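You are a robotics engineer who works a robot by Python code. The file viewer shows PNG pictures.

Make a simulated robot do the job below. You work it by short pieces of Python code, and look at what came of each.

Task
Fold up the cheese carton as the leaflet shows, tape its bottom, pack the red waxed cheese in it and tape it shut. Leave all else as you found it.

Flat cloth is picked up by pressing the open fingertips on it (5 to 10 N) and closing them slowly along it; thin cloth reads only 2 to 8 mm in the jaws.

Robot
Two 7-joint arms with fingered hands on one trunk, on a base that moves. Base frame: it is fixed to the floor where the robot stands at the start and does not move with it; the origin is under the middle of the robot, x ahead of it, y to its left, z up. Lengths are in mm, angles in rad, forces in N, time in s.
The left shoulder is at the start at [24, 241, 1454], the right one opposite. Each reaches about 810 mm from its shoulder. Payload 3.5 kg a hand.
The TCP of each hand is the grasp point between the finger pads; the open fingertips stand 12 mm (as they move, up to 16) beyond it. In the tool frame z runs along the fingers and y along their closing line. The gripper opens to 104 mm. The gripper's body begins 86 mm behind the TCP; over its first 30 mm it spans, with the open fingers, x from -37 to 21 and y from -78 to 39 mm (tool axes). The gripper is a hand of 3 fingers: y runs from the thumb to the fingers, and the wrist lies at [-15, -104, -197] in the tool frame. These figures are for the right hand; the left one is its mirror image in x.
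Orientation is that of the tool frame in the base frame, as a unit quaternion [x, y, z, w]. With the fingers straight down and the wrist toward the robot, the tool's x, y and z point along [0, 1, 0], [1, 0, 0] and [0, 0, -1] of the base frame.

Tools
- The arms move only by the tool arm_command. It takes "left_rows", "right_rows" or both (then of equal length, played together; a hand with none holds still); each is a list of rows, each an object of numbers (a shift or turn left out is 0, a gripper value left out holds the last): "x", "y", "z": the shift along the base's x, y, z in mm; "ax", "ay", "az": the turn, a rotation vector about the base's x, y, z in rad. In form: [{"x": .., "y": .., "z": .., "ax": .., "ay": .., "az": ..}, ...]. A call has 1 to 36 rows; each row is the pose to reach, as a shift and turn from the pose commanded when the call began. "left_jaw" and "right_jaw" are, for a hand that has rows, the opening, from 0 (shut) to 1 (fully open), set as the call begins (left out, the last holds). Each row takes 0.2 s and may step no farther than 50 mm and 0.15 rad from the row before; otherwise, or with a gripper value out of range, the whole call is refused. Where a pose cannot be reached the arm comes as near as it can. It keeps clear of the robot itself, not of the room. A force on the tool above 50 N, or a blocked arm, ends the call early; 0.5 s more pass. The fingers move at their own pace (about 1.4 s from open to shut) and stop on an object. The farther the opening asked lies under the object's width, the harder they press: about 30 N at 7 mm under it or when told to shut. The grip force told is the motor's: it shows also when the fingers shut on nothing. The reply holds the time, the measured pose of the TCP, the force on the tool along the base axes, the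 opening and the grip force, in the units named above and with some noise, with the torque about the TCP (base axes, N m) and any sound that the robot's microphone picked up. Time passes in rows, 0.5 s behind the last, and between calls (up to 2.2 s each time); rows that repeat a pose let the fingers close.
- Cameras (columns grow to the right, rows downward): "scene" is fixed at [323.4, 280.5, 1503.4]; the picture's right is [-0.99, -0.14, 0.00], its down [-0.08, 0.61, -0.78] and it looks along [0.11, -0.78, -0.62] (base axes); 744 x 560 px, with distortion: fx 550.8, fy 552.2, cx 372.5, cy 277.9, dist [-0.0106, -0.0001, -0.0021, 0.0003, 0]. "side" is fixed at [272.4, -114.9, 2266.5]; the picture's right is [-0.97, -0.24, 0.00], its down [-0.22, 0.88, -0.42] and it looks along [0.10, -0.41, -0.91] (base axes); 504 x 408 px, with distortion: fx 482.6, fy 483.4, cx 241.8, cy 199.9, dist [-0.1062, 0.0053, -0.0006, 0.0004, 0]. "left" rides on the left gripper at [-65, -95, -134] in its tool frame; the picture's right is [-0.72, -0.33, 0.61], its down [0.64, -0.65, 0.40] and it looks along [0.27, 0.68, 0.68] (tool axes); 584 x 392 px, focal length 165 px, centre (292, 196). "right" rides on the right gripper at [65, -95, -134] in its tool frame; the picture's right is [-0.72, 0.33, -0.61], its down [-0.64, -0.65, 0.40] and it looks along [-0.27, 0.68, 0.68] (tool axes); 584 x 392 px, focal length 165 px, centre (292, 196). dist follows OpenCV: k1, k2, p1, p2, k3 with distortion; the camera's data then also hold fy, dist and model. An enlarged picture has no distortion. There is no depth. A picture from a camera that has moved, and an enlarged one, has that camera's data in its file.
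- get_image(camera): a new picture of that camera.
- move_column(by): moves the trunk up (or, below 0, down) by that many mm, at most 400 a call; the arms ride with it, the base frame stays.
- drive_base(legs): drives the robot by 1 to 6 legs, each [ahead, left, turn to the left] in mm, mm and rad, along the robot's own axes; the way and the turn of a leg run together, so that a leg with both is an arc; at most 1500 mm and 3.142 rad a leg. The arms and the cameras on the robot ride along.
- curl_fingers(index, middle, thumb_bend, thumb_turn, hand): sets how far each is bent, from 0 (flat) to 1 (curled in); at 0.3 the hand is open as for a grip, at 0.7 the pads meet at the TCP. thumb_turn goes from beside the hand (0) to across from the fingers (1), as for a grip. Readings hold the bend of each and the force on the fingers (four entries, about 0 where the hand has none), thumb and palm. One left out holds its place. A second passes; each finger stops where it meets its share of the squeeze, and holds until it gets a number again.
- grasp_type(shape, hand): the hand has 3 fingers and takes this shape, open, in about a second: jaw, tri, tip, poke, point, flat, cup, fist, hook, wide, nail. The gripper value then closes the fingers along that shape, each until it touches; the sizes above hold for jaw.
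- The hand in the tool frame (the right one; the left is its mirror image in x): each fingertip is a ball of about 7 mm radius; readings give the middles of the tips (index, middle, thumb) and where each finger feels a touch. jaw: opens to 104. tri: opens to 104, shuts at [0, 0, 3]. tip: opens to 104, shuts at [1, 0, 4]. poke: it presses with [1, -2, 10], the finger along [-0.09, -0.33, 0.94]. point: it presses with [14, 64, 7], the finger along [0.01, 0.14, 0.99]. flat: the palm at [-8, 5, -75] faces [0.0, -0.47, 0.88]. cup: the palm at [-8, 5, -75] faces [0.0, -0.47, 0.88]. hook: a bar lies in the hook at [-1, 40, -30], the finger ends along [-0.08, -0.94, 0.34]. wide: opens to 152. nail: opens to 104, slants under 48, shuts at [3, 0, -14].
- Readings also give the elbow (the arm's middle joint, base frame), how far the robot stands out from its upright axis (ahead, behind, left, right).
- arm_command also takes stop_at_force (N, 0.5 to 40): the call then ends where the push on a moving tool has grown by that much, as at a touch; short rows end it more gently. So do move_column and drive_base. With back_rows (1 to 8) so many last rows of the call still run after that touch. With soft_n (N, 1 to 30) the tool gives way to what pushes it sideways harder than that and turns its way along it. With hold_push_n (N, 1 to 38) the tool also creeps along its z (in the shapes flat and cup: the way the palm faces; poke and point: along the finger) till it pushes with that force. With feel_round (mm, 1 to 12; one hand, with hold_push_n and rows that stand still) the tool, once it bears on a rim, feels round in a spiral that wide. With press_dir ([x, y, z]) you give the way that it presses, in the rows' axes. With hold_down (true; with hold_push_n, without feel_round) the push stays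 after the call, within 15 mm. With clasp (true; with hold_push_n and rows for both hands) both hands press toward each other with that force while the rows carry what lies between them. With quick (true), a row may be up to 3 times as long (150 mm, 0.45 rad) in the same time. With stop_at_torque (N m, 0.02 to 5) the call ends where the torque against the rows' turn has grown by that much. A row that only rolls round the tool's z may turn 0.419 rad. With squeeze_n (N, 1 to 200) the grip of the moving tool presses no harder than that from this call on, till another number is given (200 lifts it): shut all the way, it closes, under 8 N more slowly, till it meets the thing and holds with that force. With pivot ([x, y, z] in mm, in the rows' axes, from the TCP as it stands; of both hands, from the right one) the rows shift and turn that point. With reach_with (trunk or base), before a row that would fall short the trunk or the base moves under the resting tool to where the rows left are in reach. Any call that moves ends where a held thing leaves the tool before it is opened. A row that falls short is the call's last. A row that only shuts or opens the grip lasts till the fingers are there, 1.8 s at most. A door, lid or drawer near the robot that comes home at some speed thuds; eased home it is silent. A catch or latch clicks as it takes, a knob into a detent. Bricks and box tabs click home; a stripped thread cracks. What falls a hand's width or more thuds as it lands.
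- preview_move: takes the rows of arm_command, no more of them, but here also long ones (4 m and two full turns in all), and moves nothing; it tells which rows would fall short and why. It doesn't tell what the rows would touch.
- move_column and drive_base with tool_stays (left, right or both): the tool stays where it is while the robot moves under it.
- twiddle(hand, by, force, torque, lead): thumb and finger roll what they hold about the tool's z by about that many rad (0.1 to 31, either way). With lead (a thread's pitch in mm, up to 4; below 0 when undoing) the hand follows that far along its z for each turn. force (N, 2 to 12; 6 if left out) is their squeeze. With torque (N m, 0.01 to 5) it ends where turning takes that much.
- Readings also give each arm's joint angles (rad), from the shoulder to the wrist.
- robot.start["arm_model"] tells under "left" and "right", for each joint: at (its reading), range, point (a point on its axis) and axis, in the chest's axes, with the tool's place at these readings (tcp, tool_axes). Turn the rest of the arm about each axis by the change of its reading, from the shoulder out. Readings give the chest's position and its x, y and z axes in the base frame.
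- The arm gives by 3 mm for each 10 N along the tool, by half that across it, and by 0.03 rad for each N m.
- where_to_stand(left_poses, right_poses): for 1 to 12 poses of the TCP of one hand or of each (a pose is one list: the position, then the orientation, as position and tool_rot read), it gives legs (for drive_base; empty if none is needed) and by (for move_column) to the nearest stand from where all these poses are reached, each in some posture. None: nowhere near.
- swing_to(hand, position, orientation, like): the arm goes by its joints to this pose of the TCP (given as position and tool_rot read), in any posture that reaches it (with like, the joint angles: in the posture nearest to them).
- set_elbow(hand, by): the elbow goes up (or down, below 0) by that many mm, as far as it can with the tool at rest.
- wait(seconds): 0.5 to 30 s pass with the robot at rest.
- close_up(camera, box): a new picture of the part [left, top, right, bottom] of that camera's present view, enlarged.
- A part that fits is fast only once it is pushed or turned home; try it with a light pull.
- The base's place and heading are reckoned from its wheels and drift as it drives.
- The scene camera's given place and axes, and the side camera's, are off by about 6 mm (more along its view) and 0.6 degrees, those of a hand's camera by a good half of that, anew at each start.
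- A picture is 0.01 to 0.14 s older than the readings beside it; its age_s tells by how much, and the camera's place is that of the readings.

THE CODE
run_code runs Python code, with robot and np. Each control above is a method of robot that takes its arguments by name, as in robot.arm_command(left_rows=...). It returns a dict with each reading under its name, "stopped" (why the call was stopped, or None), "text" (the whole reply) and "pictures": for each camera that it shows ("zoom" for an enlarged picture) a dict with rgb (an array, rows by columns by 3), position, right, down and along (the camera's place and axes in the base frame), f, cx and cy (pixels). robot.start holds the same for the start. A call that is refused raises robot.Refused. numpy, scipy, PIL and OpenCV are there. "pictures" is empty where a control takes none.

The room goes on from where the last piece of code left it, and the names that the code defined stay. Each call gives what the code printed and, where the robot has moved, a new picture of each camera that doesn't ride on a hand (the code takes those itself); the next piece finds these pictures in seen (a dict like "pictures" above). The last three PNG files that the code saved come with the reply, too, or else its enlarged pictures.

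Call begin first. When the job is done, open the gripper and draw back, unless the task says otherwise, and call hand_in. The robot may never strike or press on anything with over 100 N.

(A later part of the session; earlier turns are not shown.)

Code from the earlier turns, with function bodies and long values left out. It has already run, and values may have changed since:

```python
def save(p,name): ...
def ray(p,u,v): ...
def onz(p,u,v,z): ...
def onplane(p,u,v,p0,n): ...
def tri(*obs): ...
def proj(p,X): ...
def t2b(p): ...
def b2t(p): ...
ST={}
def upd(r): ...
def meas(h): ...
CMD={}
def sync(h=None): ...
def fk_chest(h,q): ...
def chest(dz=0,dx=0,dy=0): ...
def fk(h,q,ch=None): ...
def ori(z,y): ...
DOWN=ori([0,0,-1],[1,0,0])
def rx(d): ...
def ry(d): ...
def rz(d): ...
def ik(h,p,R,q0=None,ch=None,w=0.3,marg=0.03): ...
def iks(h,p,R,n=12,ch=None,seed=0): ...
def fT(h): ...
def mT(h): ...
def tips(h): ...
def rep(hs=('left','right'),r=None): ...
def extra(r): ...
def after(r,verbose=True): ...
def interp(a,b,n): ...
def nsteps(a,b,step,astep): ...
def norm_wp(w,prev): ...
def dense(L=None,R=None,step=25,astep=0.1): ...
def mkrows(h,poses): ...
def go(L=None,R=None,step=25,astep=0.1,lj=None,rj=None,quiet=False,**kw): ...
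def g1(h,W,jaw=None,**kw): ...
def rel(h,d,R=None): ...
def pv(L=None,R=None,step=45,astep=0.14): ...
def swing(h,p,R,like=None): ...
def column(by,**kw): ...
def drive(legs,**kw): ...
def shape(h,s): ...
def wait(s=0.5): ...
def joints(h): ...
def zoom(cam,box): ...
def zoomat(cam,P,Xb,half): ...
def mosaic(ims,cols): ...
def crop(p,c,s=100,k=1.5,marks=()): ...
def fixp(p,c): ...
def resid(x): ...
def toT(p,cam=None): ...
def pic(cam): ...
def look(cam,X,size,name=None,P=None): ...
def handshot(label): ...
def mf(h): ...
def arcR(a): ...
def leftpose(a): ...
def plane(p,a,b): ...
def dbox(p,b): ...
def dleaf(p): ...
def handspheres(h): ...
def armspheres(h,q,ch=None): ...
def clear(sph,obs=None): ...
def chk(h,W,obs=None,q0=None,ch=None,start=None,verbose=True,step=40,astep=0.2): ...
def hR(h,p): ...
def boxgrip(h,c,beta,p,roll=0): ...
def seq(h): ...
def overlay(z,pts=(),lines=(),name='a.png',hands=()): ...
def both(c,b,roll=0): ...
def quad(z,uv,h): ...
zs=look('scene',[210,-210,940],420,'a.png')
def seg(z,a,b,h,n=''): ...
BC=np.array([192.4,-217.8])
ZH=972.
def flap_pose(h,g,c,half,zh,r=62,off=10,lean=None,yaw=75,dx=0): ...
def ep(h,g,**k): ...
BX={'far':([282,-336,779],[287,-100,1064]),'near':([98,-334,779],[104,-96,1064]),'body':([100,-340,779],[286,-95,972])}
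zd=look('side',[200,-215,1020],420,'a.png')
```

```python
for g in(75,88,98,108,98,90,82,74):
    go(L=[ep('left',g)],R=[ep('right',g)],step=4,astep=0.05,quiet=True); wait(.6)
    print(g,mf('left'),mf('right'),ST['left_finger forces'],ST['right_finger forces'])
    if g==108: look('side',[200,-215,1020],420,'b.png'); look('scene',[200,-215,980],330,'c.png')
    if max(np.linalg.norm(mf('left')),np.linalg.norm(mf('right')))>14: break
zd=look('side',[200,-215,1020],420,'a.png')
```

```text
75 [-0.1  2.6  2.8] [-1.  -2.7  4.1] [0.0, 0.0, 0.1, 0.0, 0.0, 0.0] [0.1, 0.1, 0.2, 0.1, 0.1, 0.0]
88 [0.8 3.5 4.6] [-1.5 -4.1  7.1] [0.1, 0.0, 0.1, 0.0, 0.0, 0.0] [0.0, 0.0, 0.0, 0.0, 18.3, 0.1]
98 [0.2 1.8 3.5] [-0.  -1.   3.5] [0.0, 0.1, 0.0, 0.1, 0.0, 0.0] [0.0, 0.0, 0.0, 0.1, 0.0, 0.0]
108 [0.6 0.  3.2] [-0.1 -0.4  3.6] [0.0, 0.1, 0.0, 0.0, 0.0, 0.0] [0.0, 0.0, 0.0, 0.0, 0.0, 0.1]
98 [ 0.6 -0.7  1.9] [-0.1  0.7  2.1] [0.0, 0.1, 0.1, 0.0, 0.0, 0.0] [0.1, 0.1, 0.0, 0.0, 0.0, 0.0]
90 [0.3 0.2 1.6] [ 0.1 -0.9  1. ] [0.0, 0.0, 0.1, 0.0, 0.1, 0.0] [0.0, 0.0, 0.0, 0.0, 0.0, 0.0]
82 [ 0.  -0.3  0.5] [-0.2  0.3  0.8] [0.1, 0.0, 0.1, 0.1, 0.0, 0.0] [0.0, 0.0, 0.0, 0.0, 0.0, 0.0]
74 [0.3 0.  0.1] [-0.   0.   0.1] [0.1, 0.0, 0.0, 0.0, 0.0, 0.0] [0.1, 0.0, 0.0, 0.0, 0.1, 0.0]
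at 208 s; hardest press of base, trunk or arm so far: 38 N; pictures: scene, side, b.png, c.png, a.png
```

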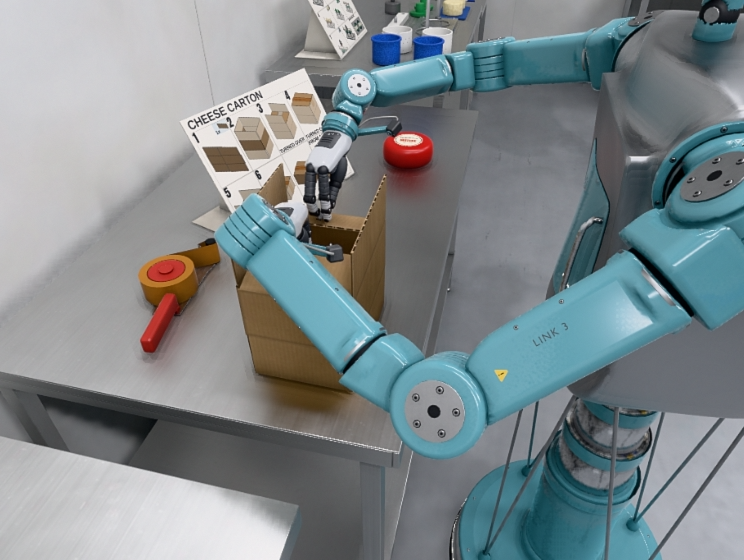

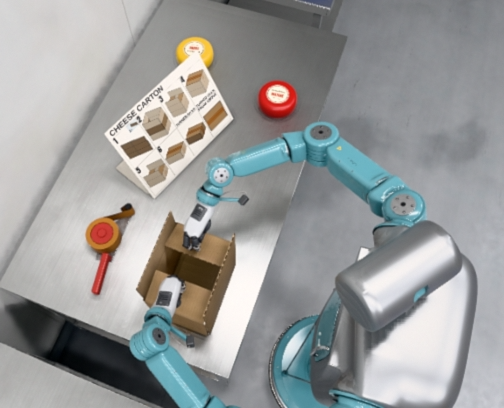

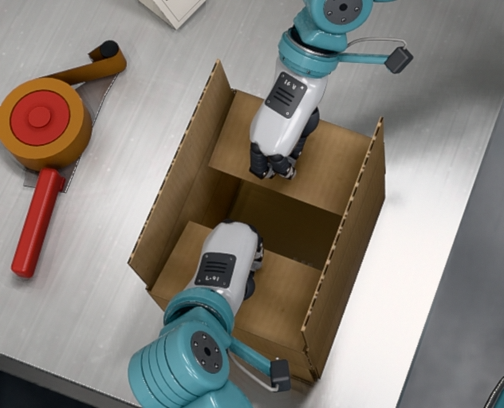

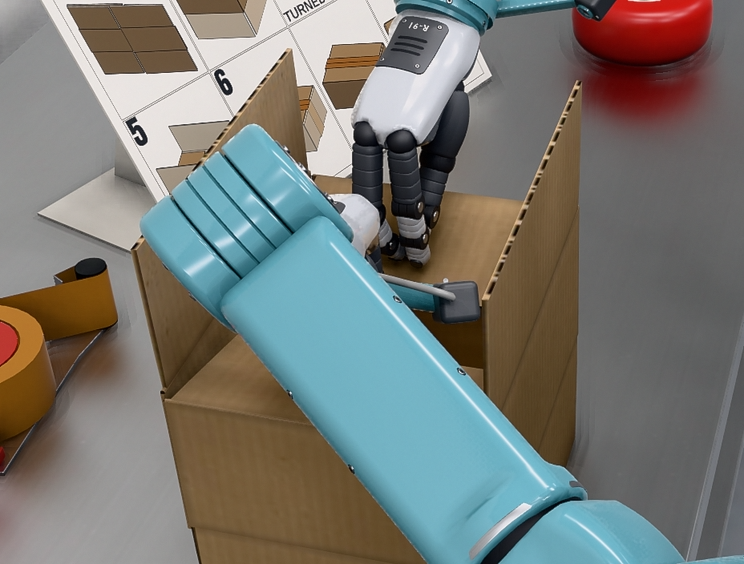

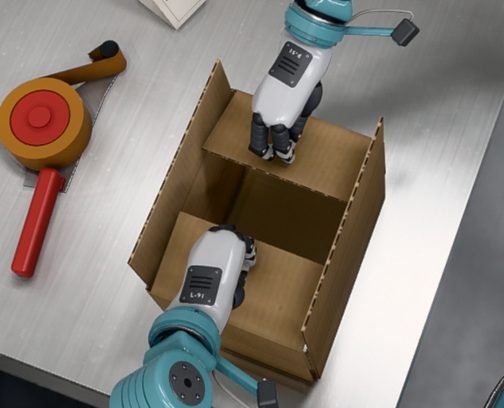

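```python
for h in('left','right'): chk(h,[ep(h,100,yaw=82),ep(h,120,yaw=85)],BX)
for g,y in((90,80),(105,83),(113,85),(120,85),(105,83),(92,80),(84,78)):
    go(L=[ep('left',g,yaw=y)],R=[ep('right',g,yaw=y)],step=4,astep=0.05,quiet=True); wait(.6)
    print(g,mf('left'),mf('right'))
    if max(np.linalg.norm(mf('left')),np.linalg.norm(mf('right')))>14: break
go(L=[rel('left',[0,10,40]),rel('left',[0,130,130])],R=[rel('right',[0,-10,40]),rel('right',[0,-130,130])],step=15)
zd=look('side',[200,-215,1020],380,'a.png'); zr=look('right',[200,-215,980],380,'b.png'); zl=look('left',[200,-215,980],380,'c.png')
```

```text
l [ 190.4 -158.8  974.5] err 0.0 marg 0.68 j6 [(31, 'cam', 'near'), (58, 'w3', 'far')] elb [ -49.  114. 1076.]
l [ 190.4 -155.   953.1] err 0.0 marg 0.65 j6 [(26, 'cam', 'near'), (42, 'knuck', 'body')] elb [ -45.  108. 1079.]
r [ 194.4 -276.8  974.5] err 0.0 marg 0.86 j5 [(37, 'cam', 'near'), (54, 'w3', 'far')] elb [ -31. -586. 1171.]
r [ 194.4 -280.6  953.1] err 0.0 marg 0.90 j5 [(33, 'cam', 'near'), (42, 'knuck', 'body')] elb [ -25. -574. 1171.]
90 [-0.1  0.3  1.7] [-0.3 -0.5  1.7]
105 [-0.1  0.7  3.2] [-0.5 -0.3  2.7]
113 [-0.1  0.   2.9] [ 0.3 -0.2  3. ]
120 [ 0.1 -0.5  3. ] [-0.9  0.3  3. ]
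105 [-0.3  0.1  0.8] [0.5 0.1 0.9]
92 [-0.2  0.2  0.6] [0.1 0.1 0.4]
84 [-0.2  0.1  0.1] [ 0.2  0.2 -0. ]
L p [ 190.   -26.6 1123. ] err [-0.4 -0.2  1.2] rot [0.1 0.  0.3] F [ 0.2 -0.1 -0.6] M [0.02, -0.01, 0.01] w 0.0 g 9.8 ff [0.0, 0.1, 0.0, 0.0, 0.0, 0.0]
R p [ 196.5 -409.1 1120.9] err [ 2.1  0.  -0.9] rot [ 0.1  0.2 -0.3] F [0.3 0.5 0.1] M [-0.03, 0.04, 0.03] w 0.1 g 9.8 ff [0.0, 0.1, 0.0, 0.0, 0.0, 0.1]
at 224 s; hardest press of base, trunk or arm so far: 38 N; pictures: scene, side, a.png, b.png, c.png
```

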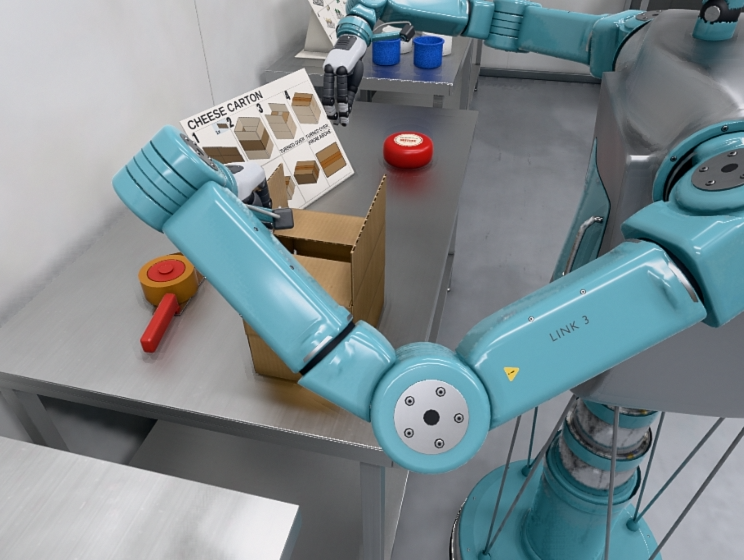

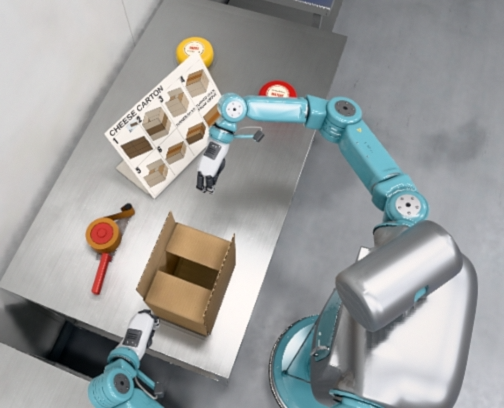

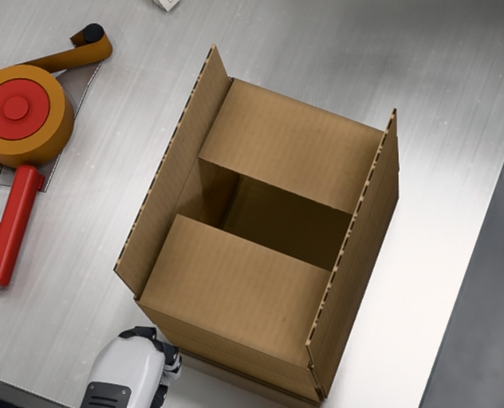

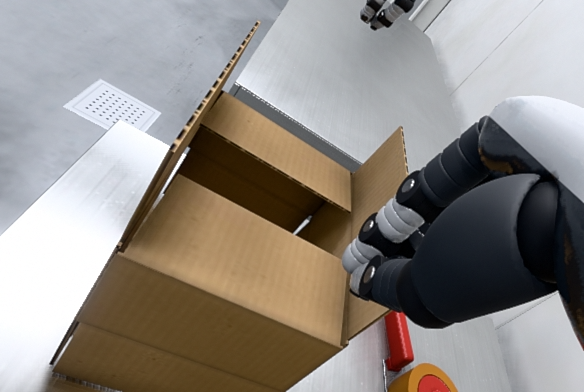

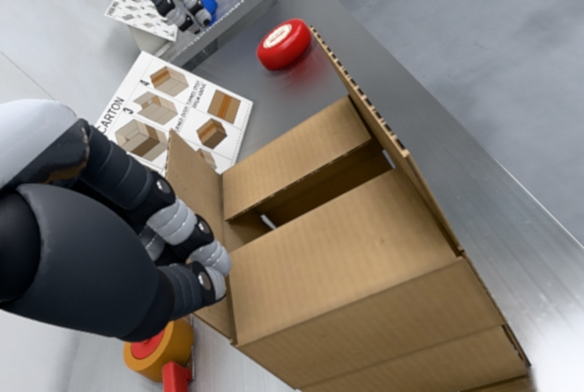

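```python
A,B=seg(zd,(395,110),(307,346),1063,'near'); seg(zd,(214,45),(113,268),1063,'far')
print('end flap edges',tri((zd,199,157),(zr,349,258)),tri((zd,177,214),(zl,234,249)),tri((zd,177,214),(zr,351,211)),tri((zd,199,157),(zl,225,220)))
g0=np.array([(A[0]+B[0])/2,(A[1]+B[1])/2,1035]); R0=ry(-15)*DOWN
C0=np.array([192.6,-217.3,1035]); C1=np.array([205,-262,1035])
def turn(t): return (C0+(C1-C0)*t+rz(90*t).apply(g0-C0),rz(90*t)*R0)
R0=rx(15)*DOWN
W=[(g0+[0,0,80],R0),(g0,R0)]+[turn(t) for t in np.linspace(0,1,7)[1:]]
go(L=[([170,60,1130],ry(-20)*rz(-40)*DOWN)])
chk('right',W); pv(R=W)
```

```text
near [ 100.4 -331.3] [ 96.7 -98.4] mid [  98.6 -214.9] len 232.9 ang 90.9
far [ 287.7 -335.1] [ 286.2 -103.9] mid [ 287.  -219.5] len 231.2 ang 90.4
end flap edges (array([ 277.9, -248.7,  973.8]), [2.6, 2.6]) (array([ 274.1, -187.9,  979.1]), [1.8, 1.8]) (array([ 272.8, -186.4,  979.1]), [2.9, 2.9]) (array([ 285. , -249.7,  969. ]), [3.3, 3.3])
L p [ 168.2   60.3 1131.1] err [-1.8  0.3  1.1] rot [0.  0.1 0.2] F [ 0.2 -0.2  0.4] M [-0.03, -0.01, 0.02] w 0.0 g 9.5 ff [0.1, 0.0, 0.1, 0.0, 0.1, 0.0]
r [  98.6 -214.9 1115. ] err 0.0 marg 0.34 j4 [(391, 'knuck', 'table'), (405, 'palm', 'table')] elb [  -4. -558. 1264.]
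r [  98.6 -214.9 1035. ] err 0.0 marg 0.33 j4 [(311, 'knuck', 'table'), (325, 'palm', 'table')] elb [  -7. -560. 1218.]
r [ 103.2 -246.7 1035. ] err 0.0 marg 0.33 j4 [(311, 'knuck', 'table'), (325, 'palm', 'table')] elb [ -36. -611. 1225.]
r [ 114.1 -277.1 1035. ] err 0.0 marg 0.43 j4 [(311, 'knuck', 'table'), (325, 'palm', 'table')] elb [ -59. -641. 1231.]
r [ 130.6 -304.4 1035. ] err 0.0 marg 0.62 j4 [(311, 'knuck', 'table'), (325, 'palm', 'table')] elb [ -66. -648. 1226.]
r [ 151.7 -327.3 1035. ] err 0.0 marg 0.88 j4 [(311, 'knuck', 'table'), (325, 'palm', 'table')] elb [ -55. -634. 1216.]
r [ 176.2 -344.7 1035. ] err 0.0 marg 0.73 j6 [(311, 'knuck', 'table'), (325, 'palm', 'table')] elb [ -30. -601. 1211.]
r [ 202.6 -356.  1035. ] err 0.0 marg 0.45 j6 [(295, 'wrist', 'leaflet'), (311, 'knuck', 'table')] elb [   0. -542. 1218.]
PV 24 every row is in reach
right fingertips at the last pose, as now bent (base frame): [[505.0, -578.0, 1033.0], [521.0, -580.0, 1029.0], [513.0, -585.0, 1032.0]]
at 226 s; hardest press of base, trunk or arm so far: 38 N; pictures: scene, side
```

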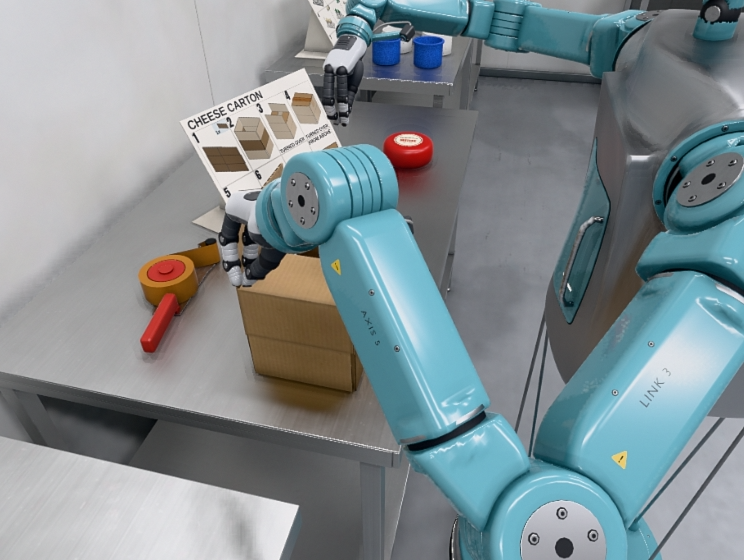

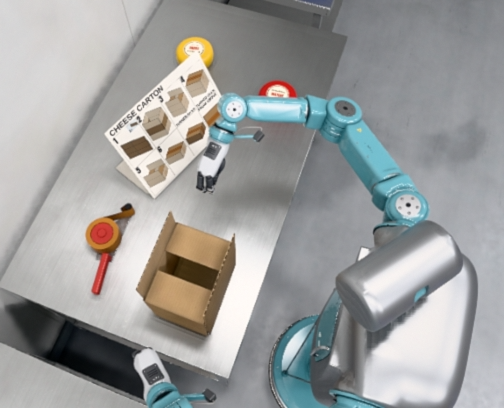

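```python
go(R=[W[0]],rj=0.35,step=25); go(R=[W[1]],step=8,stop_at_force=4)
go(R=[None]*8,rj=0,squeeze_n=18)
go(R=[(w[0]+[0,0,1],w[1]) for w in W[2:]],step=8,astep=0.06); wait(.5); print(mf('right'))
zd=look('side',[205,-262,1000],400,'a.png')
```

```text
R p [ 100.8 -214.8 1115. ] err [2.2 0.  0. ] rot [ 0.1 -0.2 -0.4] F [ 0.2  0.1 -0.3] M [0.04, 0.05, 0.02] w 37.0 g 0.0 ff [0.0, 0.0, 0.0, 0.1, 0.0, 0.1]
R p [ 100.7 -214.1 1032.9] err [ 2.1  0.7 -2.1] rot [ 0.1 -0.3 -0.3] F [0.9 0.2 0.1] M [0.03, -0.02, 0.05] w 37.0 g 0.1 ff [0.1, 0.0, 0.0, 0.0, 0.0, 0.0]
R p [ 100.6 -214.1 1033.2] err [ 2.   0.7 -1.8] rot [ 0.1 -0.3 -0.3] F [ 0.1  0.2 -0.3] M [0.01, -0.01, 0.03] w 0.2 g 18.3 ff [12.0, 5.8, 0.1, 0.0, 16.6, 0.0]
R p [ 203.8 -355.1 1035.3] err [ 1.2  0.9 -0.7] rot [ 0.5  0.2 -0.6] F [-0.4  0.9 -1.2] M [-0.0, 0.02, -0.03] w 0.3 g 17.8 ff [11.3, 4.1, 0.0, 0.1, 15.3, 0.1]
[ 0.1 -0.3 -0.5]
at 243 s; hardest press of base, trunk or arm so far: 38 N; pictures: scene, side, a.png
```

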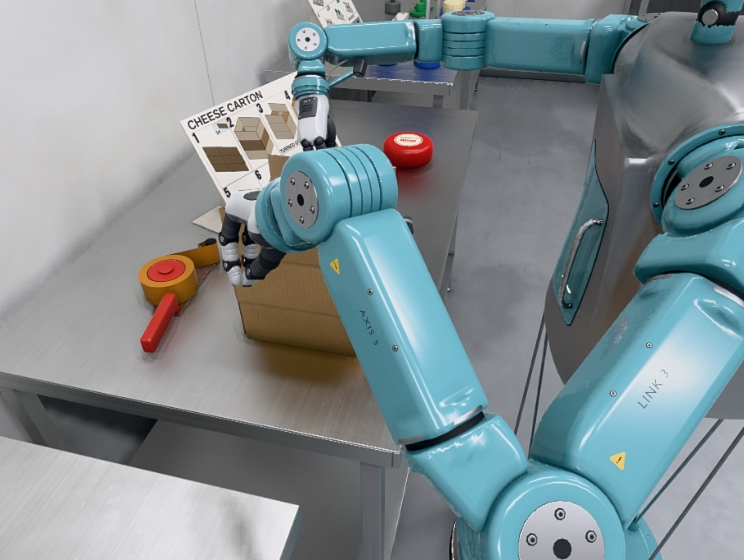

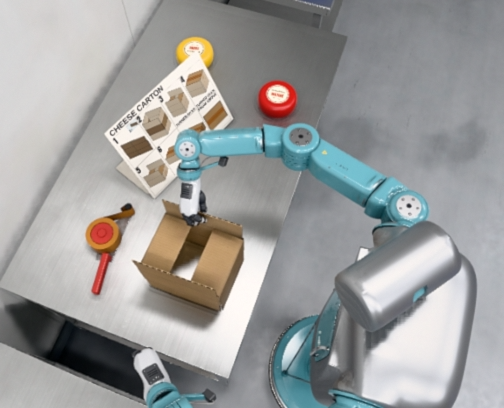

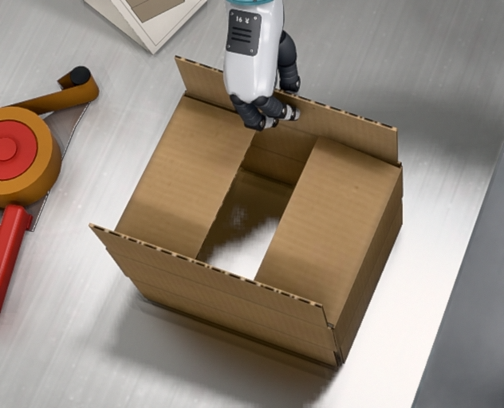

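```python
Ar,Br=seg(zd,(397,128),(175,56),1063,'right'); Al,Bl=seg(zd,(323,306),(89,224),1063,'left')
seg(zd,(402,167),(184,95),972,'right hinge'); seg(zd,(402,167),(335,324),972,'near hinge'); seg(zd,(184,95),(115,231),972,'far hinge')
```

```text
right [  89.4 -360.5] [ 323.3 -358.4] mid [ 206.3 -359.4] len 233.9 ang 0.5
left [  93.7 -173. ] [ 328.9 -171.5] mid [ 211.3 -172.2] len 235.2 ang 0.4
right hinge [  82.7 -355.8] [ 326.4 -354. ] mid [ 204.5 -354.9] len 243.7 ang 0.4
near hinge [  82.7 -355.8] [  89.3 -180.3] mid [  86. -268.] len 175.6 ang 87.8
far hinge [ 326.4 -354. ] [ 331.9 -193.5] mid [ 329.1 -273.7] len 160.5 ang 88.0
at 243 s; hardest press of base, trunk or arm so far: 38 N; pictures: none, as the robot has not moved
```

```python
go(R=[rel('right',[0,0,-1])]+[None]*3,rj=0.3,quiet=True); go(R=[rel('right',[0,0,70])],step=12,quiet=True)
BC=np.array([208.3,-266.]); 
def lp(h,g,off=10,r=60): return flap_pose(h,g,BC,92.5,974,r=r,off=off,lean=np.interp(g,[0,45,90],[38,33,30]),yaw=78,dx=(2 if h=='left' else -2))
BX={'body':([85,-358,779],[332,-174,975])}
for h in('left','right'): chk(h,[lp(h,0,off=50),lp(h,45),lp(h,86)],BX)
pv(L=[lp('left',g) for g in(0,45,86)],R=[lp('right',g) for g in(0,45,86)])
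go(R=[rel('right',[0,-60,0])]+[None]*3,rj=0,squeeze_n=10,quiet=True)
go(L=[lp('left',0,off=55)],R=[lp('right',0,off=55)],step=15)
go(L=[lp('left',0,off=22)],R=[lp('right',0,off=22)],step=6)
for g in(0,12,25,38,50,62,74,84):
    go(L=[lp('left',g)],R=[lp('right',g)],step=4,astep=0.05,quiet=True); wait(.6)
    print(g,mf('left'),mf('right'),meas('left')[0]-CMD['left'][0])
    if max(np.linalg.norm(mf('left')),np.linalg.norm(mf('right')))>12: break
zd=look('side',[205,-262,1000],400,'a.png'); look('scene',[205,-262,900],400,'b.png')
```

```text
l [ 210.3 -121.3 1036.8] err 0.0 marg 0.67 j6 [(128, 'fore', 'nb'), (141, 'knuck', 'body')] elb [ -65.  131. 1063.]
l [ 210.3 -206.9 1026.4] err 0.0 marg 0.59 j2 [(108, 'palm', 'body'), (111, 'knuck', 'body')] elb [ -49.   87. 1066.]
l [ 210.3 -230.9  991.2] err 0.0 marg 0.53 j2 [(72, 'palm', 'body'), (75, 'w3', 'body')] elb [ -50.   69. 1062.]
r [ 206.3 -410.7 1036.8] err 0.0 marg 0.28 j5 [(141, 'knuck', 'body'), (157, 'palm', 'body')] elb [ -77. -641. 1163.]
r [ 206.3 -325.1 1026.4] err 0.0 marg 0.42 j5 [(108, 'palm', 'body'), (111, 'knuck', 'body')] elb [ -60. -623. 1162.]
r [ 206.3 -301.1  991.2] err 0.0 marg 0.47 j5 [(72, 'palm', 'body'), (75, 'w3', 'body')] elb [ -52. -607. 1151.]
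PV 10 every row is in reach
left fingertips at the last pose, as now bent (base frame): [[525.0, -465.0, 992.0], [542.0, -462.0, 989.0], [532.0, -458.0, 990.0]]
right fingertips at the last pose, as now bent (base frame): [[522.0, -506.0, 999.0], [538.0, -511.0, 998.0], [514.0, -546.0, 977.0]]
L p [ 209.1 -115.4 1037.1] err [-1.2  1.   0.3] rot [-0.1  0.3 -0. ] F [-0.8  0.4  0.5] M [0.02, 0.0, -0.01] w 0.0 g 10.5 ff [0.1, 0.1, 0.1, 0.0, 0.0, 0.1]
R p [ 206.8 -415.2 1037. ] err [0.5 0.5 0.2] rot [-0.1  0.3 -0.3] F [-0.6  0.   0.2] M [-0.01, -0.01, -0.01] w 0.0 g 9.4 ff [0.1, 0.1, 0.1, 0.0, 0.0, 0.1]
L p [ 209.9 -149.2 1037.6] err [-0.4  0.2  0.8] rot [0.1 0.3 0.2] F [ 0.1  0.4 -0.7] M [0.02, -0.02, -0.01] w 0.0 g 9.7 ff [0.0, 0.0, 0.0, 0.0, 0.1, 0.0]
R p [ 208.6 -382.5 1036.4] err [ 2.3  0.2 -0.4] rot [ 0.1  0.2 -0.2] F [-0.5  0.4 -0.1] M [0.0, -0.04, -0.01] w 0.0 g 10.4 ff [0.0, 0.1, 0.0, 0.0, 0.0, 0.0]
0 [0.2 1.3 0. ] [-0.  -1.7 -0.3] [ 0.7 -0.5  1.3]
12 [-0.2  4.5 -1. ] [ 0.3 -4.7 -0.2] [1.1 0.4 1.3]
25 [-0.2  6.7  0.3] [ 0.1 -6.7  0.8] [0.8 2.3 2.3]
38 [-0.6 12.7  4.5] [  1.9 -12.3   5.5] [-0.9  6.1  5.9]
at 260 s; hardest press of base, trunk or arm so far: 38 N; pictures: scene, side, a.png, b.png
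```

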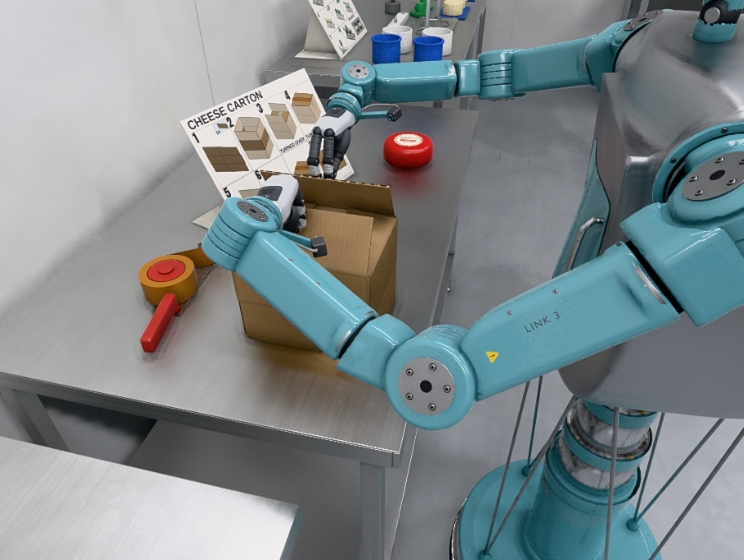

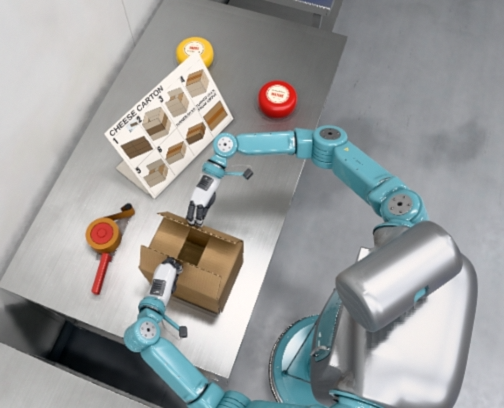

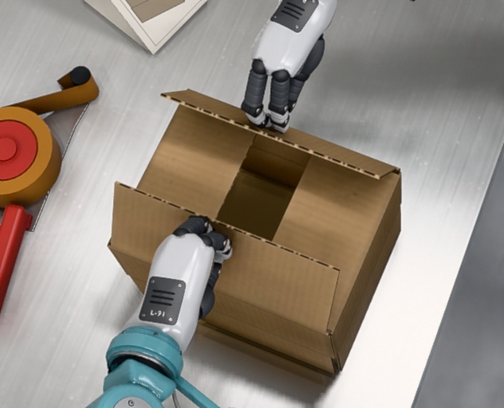

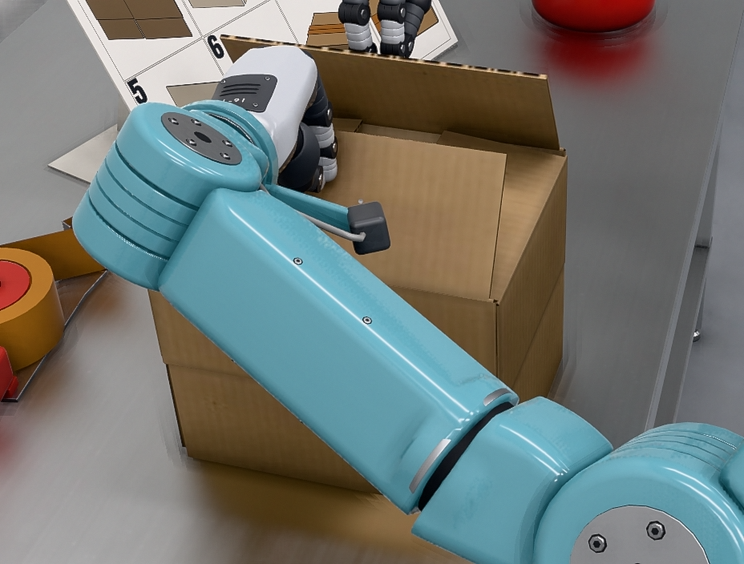

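```python
wait(1); print(mf('left'),mf('right'))
seg(zd,(401,168),(337,337),972,'near hinge'); seg(zd,(379,178),(161,94),1047,'right'); seg(zd,(339,268),(115,182),1047,'left')
look('scene',[95,-262,985],190,'a.png'); look('right',[100,-300,985],220,'b.png'); look('side',[208,-266,1000],260,'c.png')
```

```text
[-1.  12.3  4. ] [  2.  -11.6   4.7]
near hinge [  83.3 -354.4] [  82.9 -169. ] mid [  83.1 -261.7] len 185.4 ang 90.1
right [  90.4 -311.8] [ 324.9 -321.4] mid [ 207.6 -316.6] len 234.7 ang -2.4
left [  94.9 -215.3] [ 328.9 -221.8] mid [ 211.9 -218.5] len 234.0 ang -1.6
at 261 s; hardest press of base, trunk or arm so far: 38 N; pictures: scene, side, a.png, b.png, c.png
```

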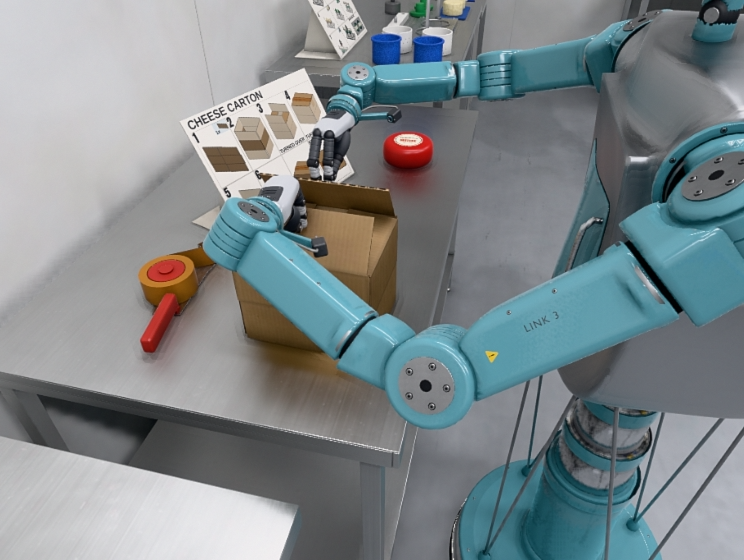

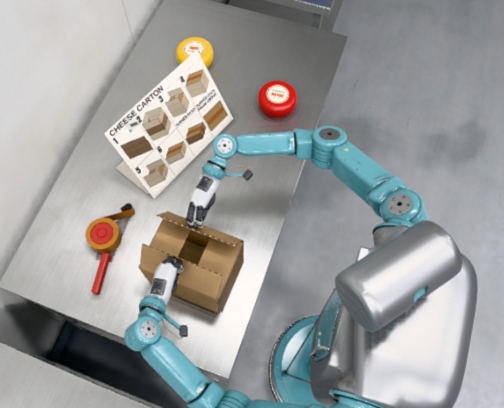

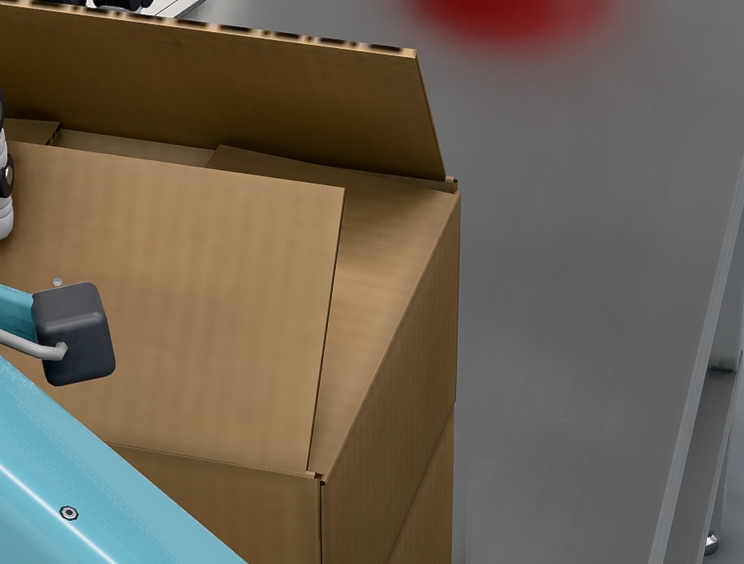

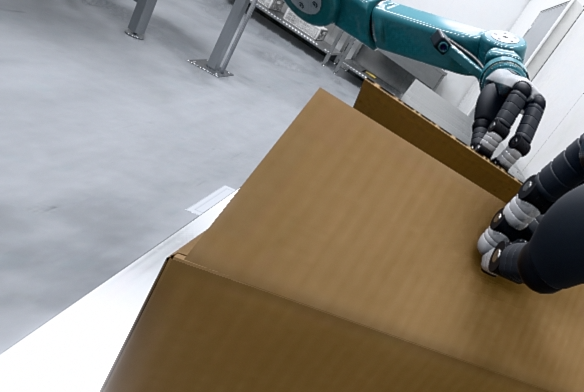

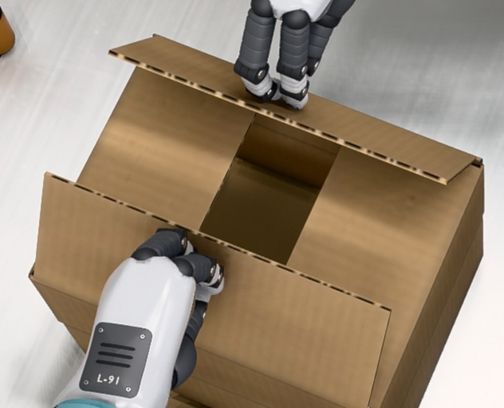

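```python
z1=look('scene',[95,-262,985],190); z2=look('side',[208,-266,1000],260)
print('near flap free corner',tri((z1,219,146),(z2,340,147)),'far flap free corner',tri((z1,59,123),(z2,255,114)),'hinge corner',tri((z1,459,194),(z2,482,168)),'L tip',tri((z1,344,188),(z2,390,311)),'R tip',tri((z1,415,52),(z2,446,182)))
for g in(30,22,12,0):
    go(L=[lp('left',g)],R=[lp('right',g)],step=4,astep=0.05,quiet=True); wait(.6)
    print(g,mf('left'),mf('right'))
z1=look('scene',[95,-262,985],190,'a.png'); z2=look('side',[208,-266,1000],260,'b.png')
```

```text
near flap free corner (array([ 168.1, -322.7,  993.5]), [2.8, 2.8]) far flap free corner (array([ 229.4, -325.6,  993.2]), [2.8, 2.8]) hinge corner (array([  81.6, -348. ,  969.8]), [0.1, 0.1]) L tip (array([  93.3, -215.8, 1050.4]), [0.5, 0.5]) R tip (array([  89.7, -304.3, 1051. ]), [0.4, 0.4])
30 [0.5 3.5 1.2] [-1.  -3.8  0.6]
22 [0.1 1.7 0.7] [ 0.4 -1.5  0.8]
12 [ 0.2 -0.   0.1] [-0.  -0.4 -0.1]
0 [-0.1 -0.3  0. ] [-0.3  0.2  0.1]
at 267 s; hardest press of base, trunk or arm so far: 38 N; pictures: scene, side, a.png, b.png
```

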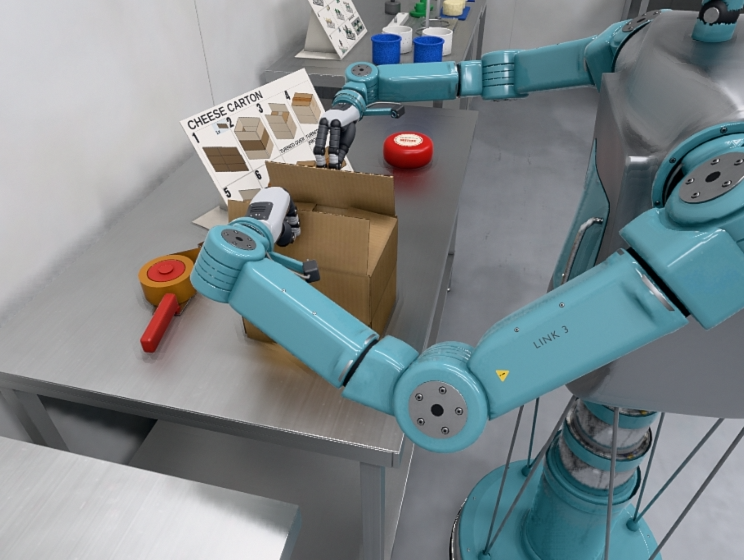

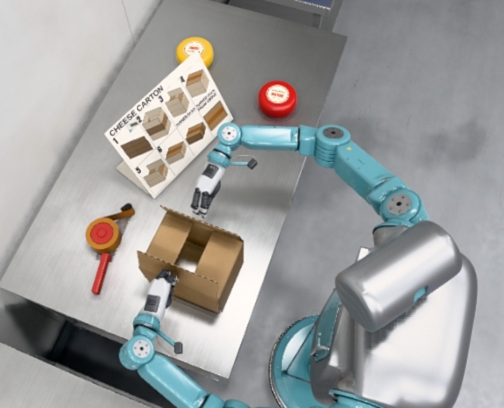

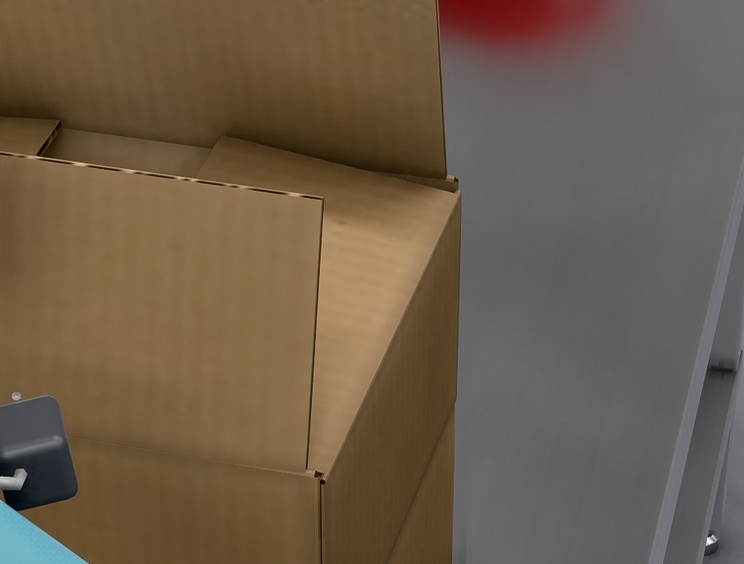

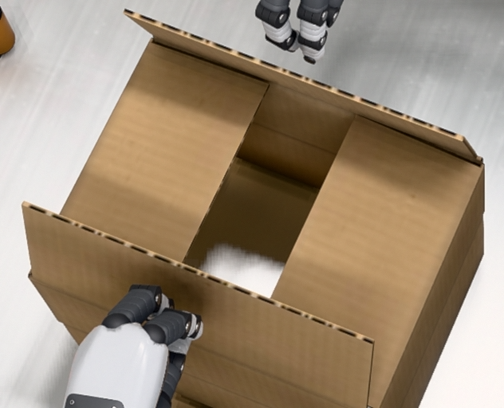

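```python
print('near flap free corner',tri((z1,227,135),(z2,358,116)),'far flap free corner',tri((z1,60,120),(z2,269,84)),'L tip',tri((z1,323,199),(z2,374,342)))
for uv in[(459,194),(400,181),(330,165),(280,150),(227,135)]: print(onplane(z1,*uv,[0,-350,0],[0,1,0]))
go(L=[rel('left',[0,20,70])],R=[rel('right',[0,-20,70])],step=15,quiet=True)
zr=look('right',[208,-266,985],260,'a.png'); zl=look('left',[208,-266,985],260,'b.png'); z2=look('side',[208,-266,1000],280,'c.png')
```

```text
near flap free corner (array([ 170.1, -350.7,  981.3]), [0.1, 0.1]) far flap free corner (array([ 235.8, -353.2,  977.5]), [0.3, 0.3]) L tip (array([  94.2, -192.3, 1060.6]), [0.5, 0.5])
[  82.1 -350.   968.5]
[ 104.3 -350.   971. ]
[ 130.8 -350.   974.2]
[ 149.8 -350.   978. ]
[ 170.  -350.   981.7]
at 269 s; hardest press of base, trunk or arm so far: 38 N; pictures: scene, side, a.png, b.png, c.png
```

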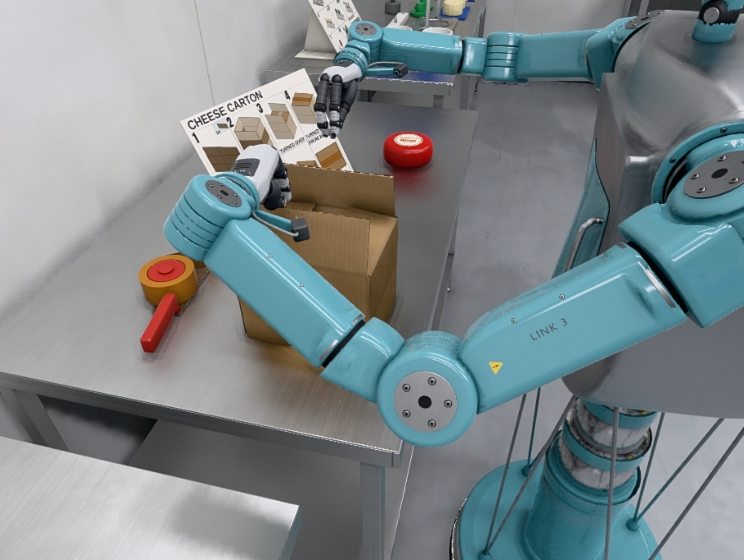

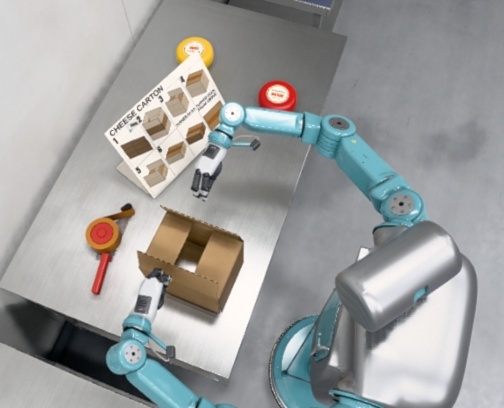

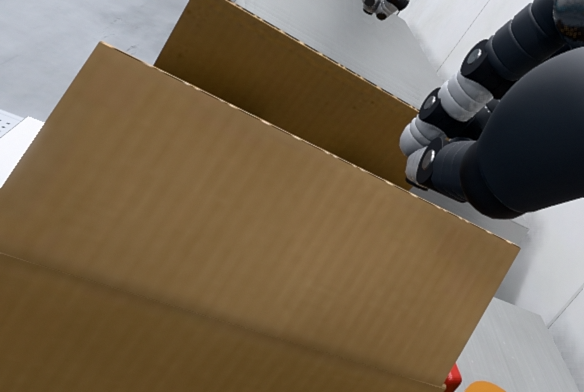

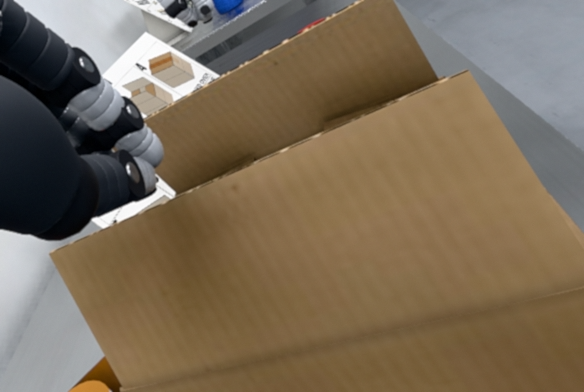

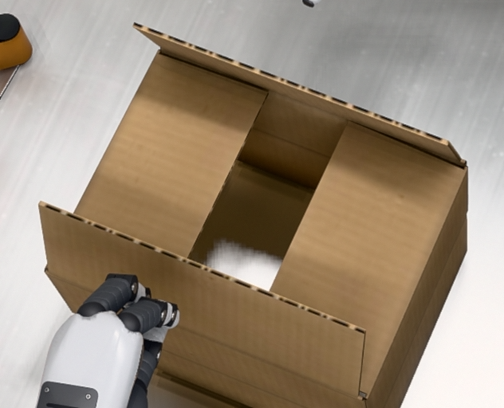

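```python
Rp=rx(12)*rz(-1.5)*DOWN; c=np.array([205.,-268.])
go(L=[([190,-20,1130],rx(-25)*rz(-50)*DOWN)],quiet=True)
W=[([c[0],c[1]-15,1110],Rp),([c[0],c[1],1000],Rp),([c[0],c[1],941],Rp)]
chk('right',W,{'lf':([90,-195,975],[330,-172,1062]),'rf':([90,-360,975],[330,-337,1062])}); pv(R=W)
go(R=[W[0]],rj=1.0); go(R=[W[1]],step=10,stop_at_force=4)
for z in(975,955,941,960,975,985):
    go(R=[[c[0],c[1],z]],step=4,quiet=True); wait(.6); print(z,mf('right'),tips('right').round().tolist())
    if abs(mf('right')[2])>14: break
go(R=[W[0]],step=12)
z1=look('scene',[95,-262,985],190,'a.png'); z2=look('side',[208,-266,1000],260,'b.png')
```

```text
r [ 205. -283. 1110.] err 0.0 marg 0.64 j6 [(105, 'knuck', 'rf'), (110, 'palm', 'rf')] elb [ -18. -585. 1253.]
r [ 205. -268. 1000.] err 0.0 marg 0.71 j4 [(28, 'palm', 'rf'), (30, 'knuck', 'rf')] elb [ -18. -575. 1197.]
r [ 205. -268.  941.] err 0.0 marg 0.77 j4 [(-9, 'w2', 'rf'), (2, 'w3', 'rf')] elb [ -23. -570. 1168.]
PV 16 every row is in reach
right fingertips at the last pose, as now bent (base frame): [[526.0, -488.0, 939.0], [524.0, -505.0, 936.0], [518.0, -495.0, 939.0]]
R p [ 205.5 -281.6 1109.6] err [ 0.5  1.4 -0.4] rot [ 0.1  0.  -0.3] F [-0.3 -0.2  0. ] M [-0.0, 0.03, -0.02] w 103.1 g 0.1 ff [0.1, 0.0, 0.0, 0.0, 0.1, 0.0]
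R p [ 206.1 -267.5  999.9] err [ 1.1  0.5 -0.1] rot [ 0.1 -0.1 -0.2] F [-0.6 -0.4 -0.2] M [-0.02, -0.02, 0.0] w 103.1 g 0.0 ff [0.0, 0.0, 0.1, 0.1, 0.1, 0.0]
975 [ 0.5 -0.4  2.8] [[264.0, -262.0, 974.0], [265.0, -278.0, 969.0], [147.0, -265.0, 973.0]]
955 [-0.2  0.9  5.8] [[265.0, -261.0, 955.0], [266.0, -278.0, 950.0], [152.0, -263.0, 955.0]]
941 [-0.5 -0.   5.5] [[264.0, -261.0, 941.0], [264.0, -278.0, 936.0], [152.0, -263.0, 941.0]]
960 [-0.1 -0.1  2.3] [[262.0, -262.0, 959.0], [264.0, -278.0, 954.0], [151.0, -263.0, 959.0]]
975 [-0.3 -0.1  1.2] [[262.0, -261.0, 972.0], [264.0, -277.0, 967.0], [146.0, -262.0, 971.0]]
985 [0.3 0.  0. ] [[263.0, -260.0, 984.0], [265.0, -277.0, 980.0], [145.0, -262.0, 983.0]]
R p [ 206.  -283.9 1110. ] err [ 1.  -0.9  0. ] rot [ 0.1 -0.1 -0.1] F [-0.8  0.   0.3] M [-0.04, 0.01, 0.01] w 98.2 g 0.1 ff [0.1, 0.0, 0.0, 0.0, 0.1, 0.1]
at 294 s; hardest press of base, trunk or arm so far: 38 N; pictures: scene, side, a.png, b.png
```

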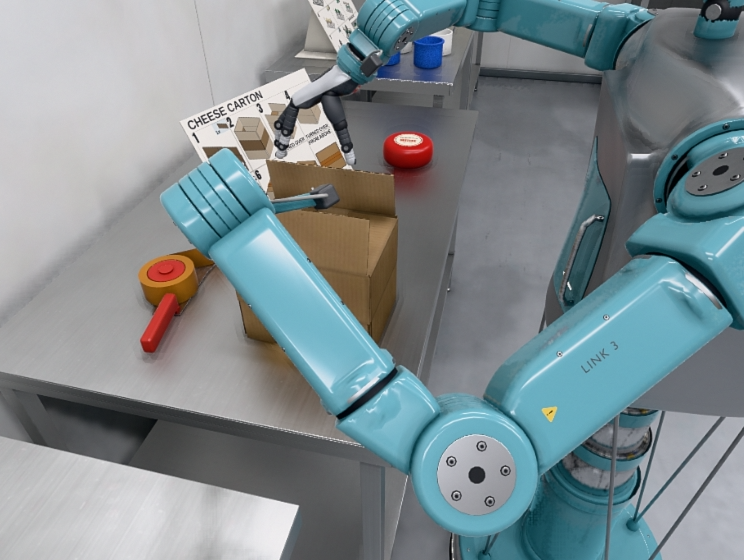

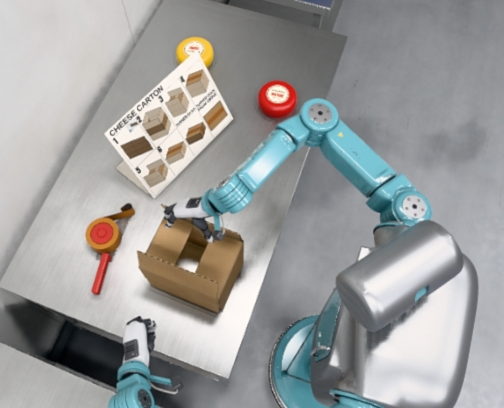

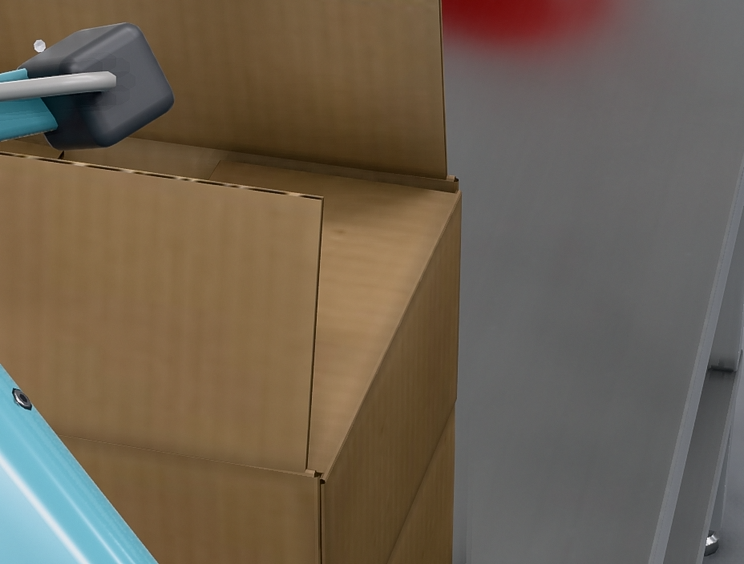

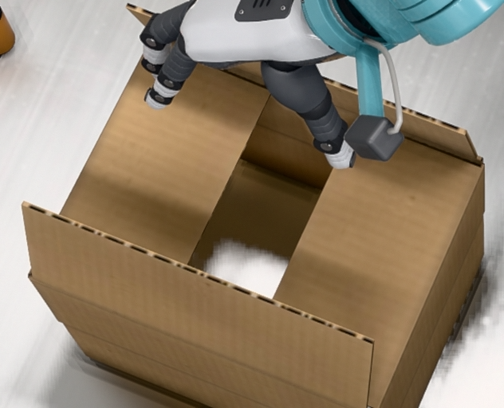

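```python
Ar,Br=seg(z2,(466,131),(128,5),1061,'right'); Al,Bl=seg(z2,(374,342),(23,203),1061,'left')
BC=(Ar+Br+Al+Bl)[:2]/4; print(BC)
go(R=[([c[0],c[1]-130,1110],lp('right',0)[1])],rj=0,squeeze_n=10,quiet=True)
go(L=[lp('left',0,off=40)],R=[lp('right',0,off=40)],step=15,quiet=True)
for g in(0,15,28,38,50,62,74,84):
    go(L=[lp('left',g)],R=[lp('right',g)],step=4,astep=0.05,quiet=True); wait(.6)
    print(g,mf('left'),mf('right'),meas('left')[0]-CMD['left'][0])
    if max(np.linalg.norm(mf('left')),np.linalg.norm(mf('right')))>13: break
zd=look('side',[205,-262,1000],330,'a.png'); look('scene',[205,-262,900],400,'b.png')
```

```text
right [  87.8 -336.7] [ 320.7 -344.5] mid [ 204.2 -340.6] len 233.0 ang -1.9
left [  93.6 -192.3] [ 327.3 -200.7] mid [ 210.4 -196.5] len 233.8 ang -2.1
[ 207.3 -268.5]
0 [ 0.   0.  -0.1] [ 0.   0.  -0.1] [0.2 1.6 1.2]
15 [ 0.   1.6 -0.2] [-0.2 -1.8 -0.1] [ 0.2 -0.   2.1]
28 [0.3 4.3 0.6] [-0.2 -4.7  0.5] [-0.3  1.8  1. ]
38 [0.2 5.6 1.2] [ 0.2 -5.8  1.3] [-1.2  2.   2.2]
50 [-0.9  5.   2.2] [-0.8 -5.5  2.6] [0.6 0.8 2.3]
62 [0.7 4.8 3.4] [ 0.2 -5.5  3.9] [1.9 0.7 3. ]
74 [0.1 4.  4.2] [ 0.5 -4.5  4.7] [0.3 0.8 3.6]
84 [0.5 3.1 4.6] [ 0.5 -2.7  4.5] [0.3 1.3 4.2]
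at 315 s; hardest press of base, trunk or arm so far: 38 N; pictures: scene, side, a.png, b.png
```

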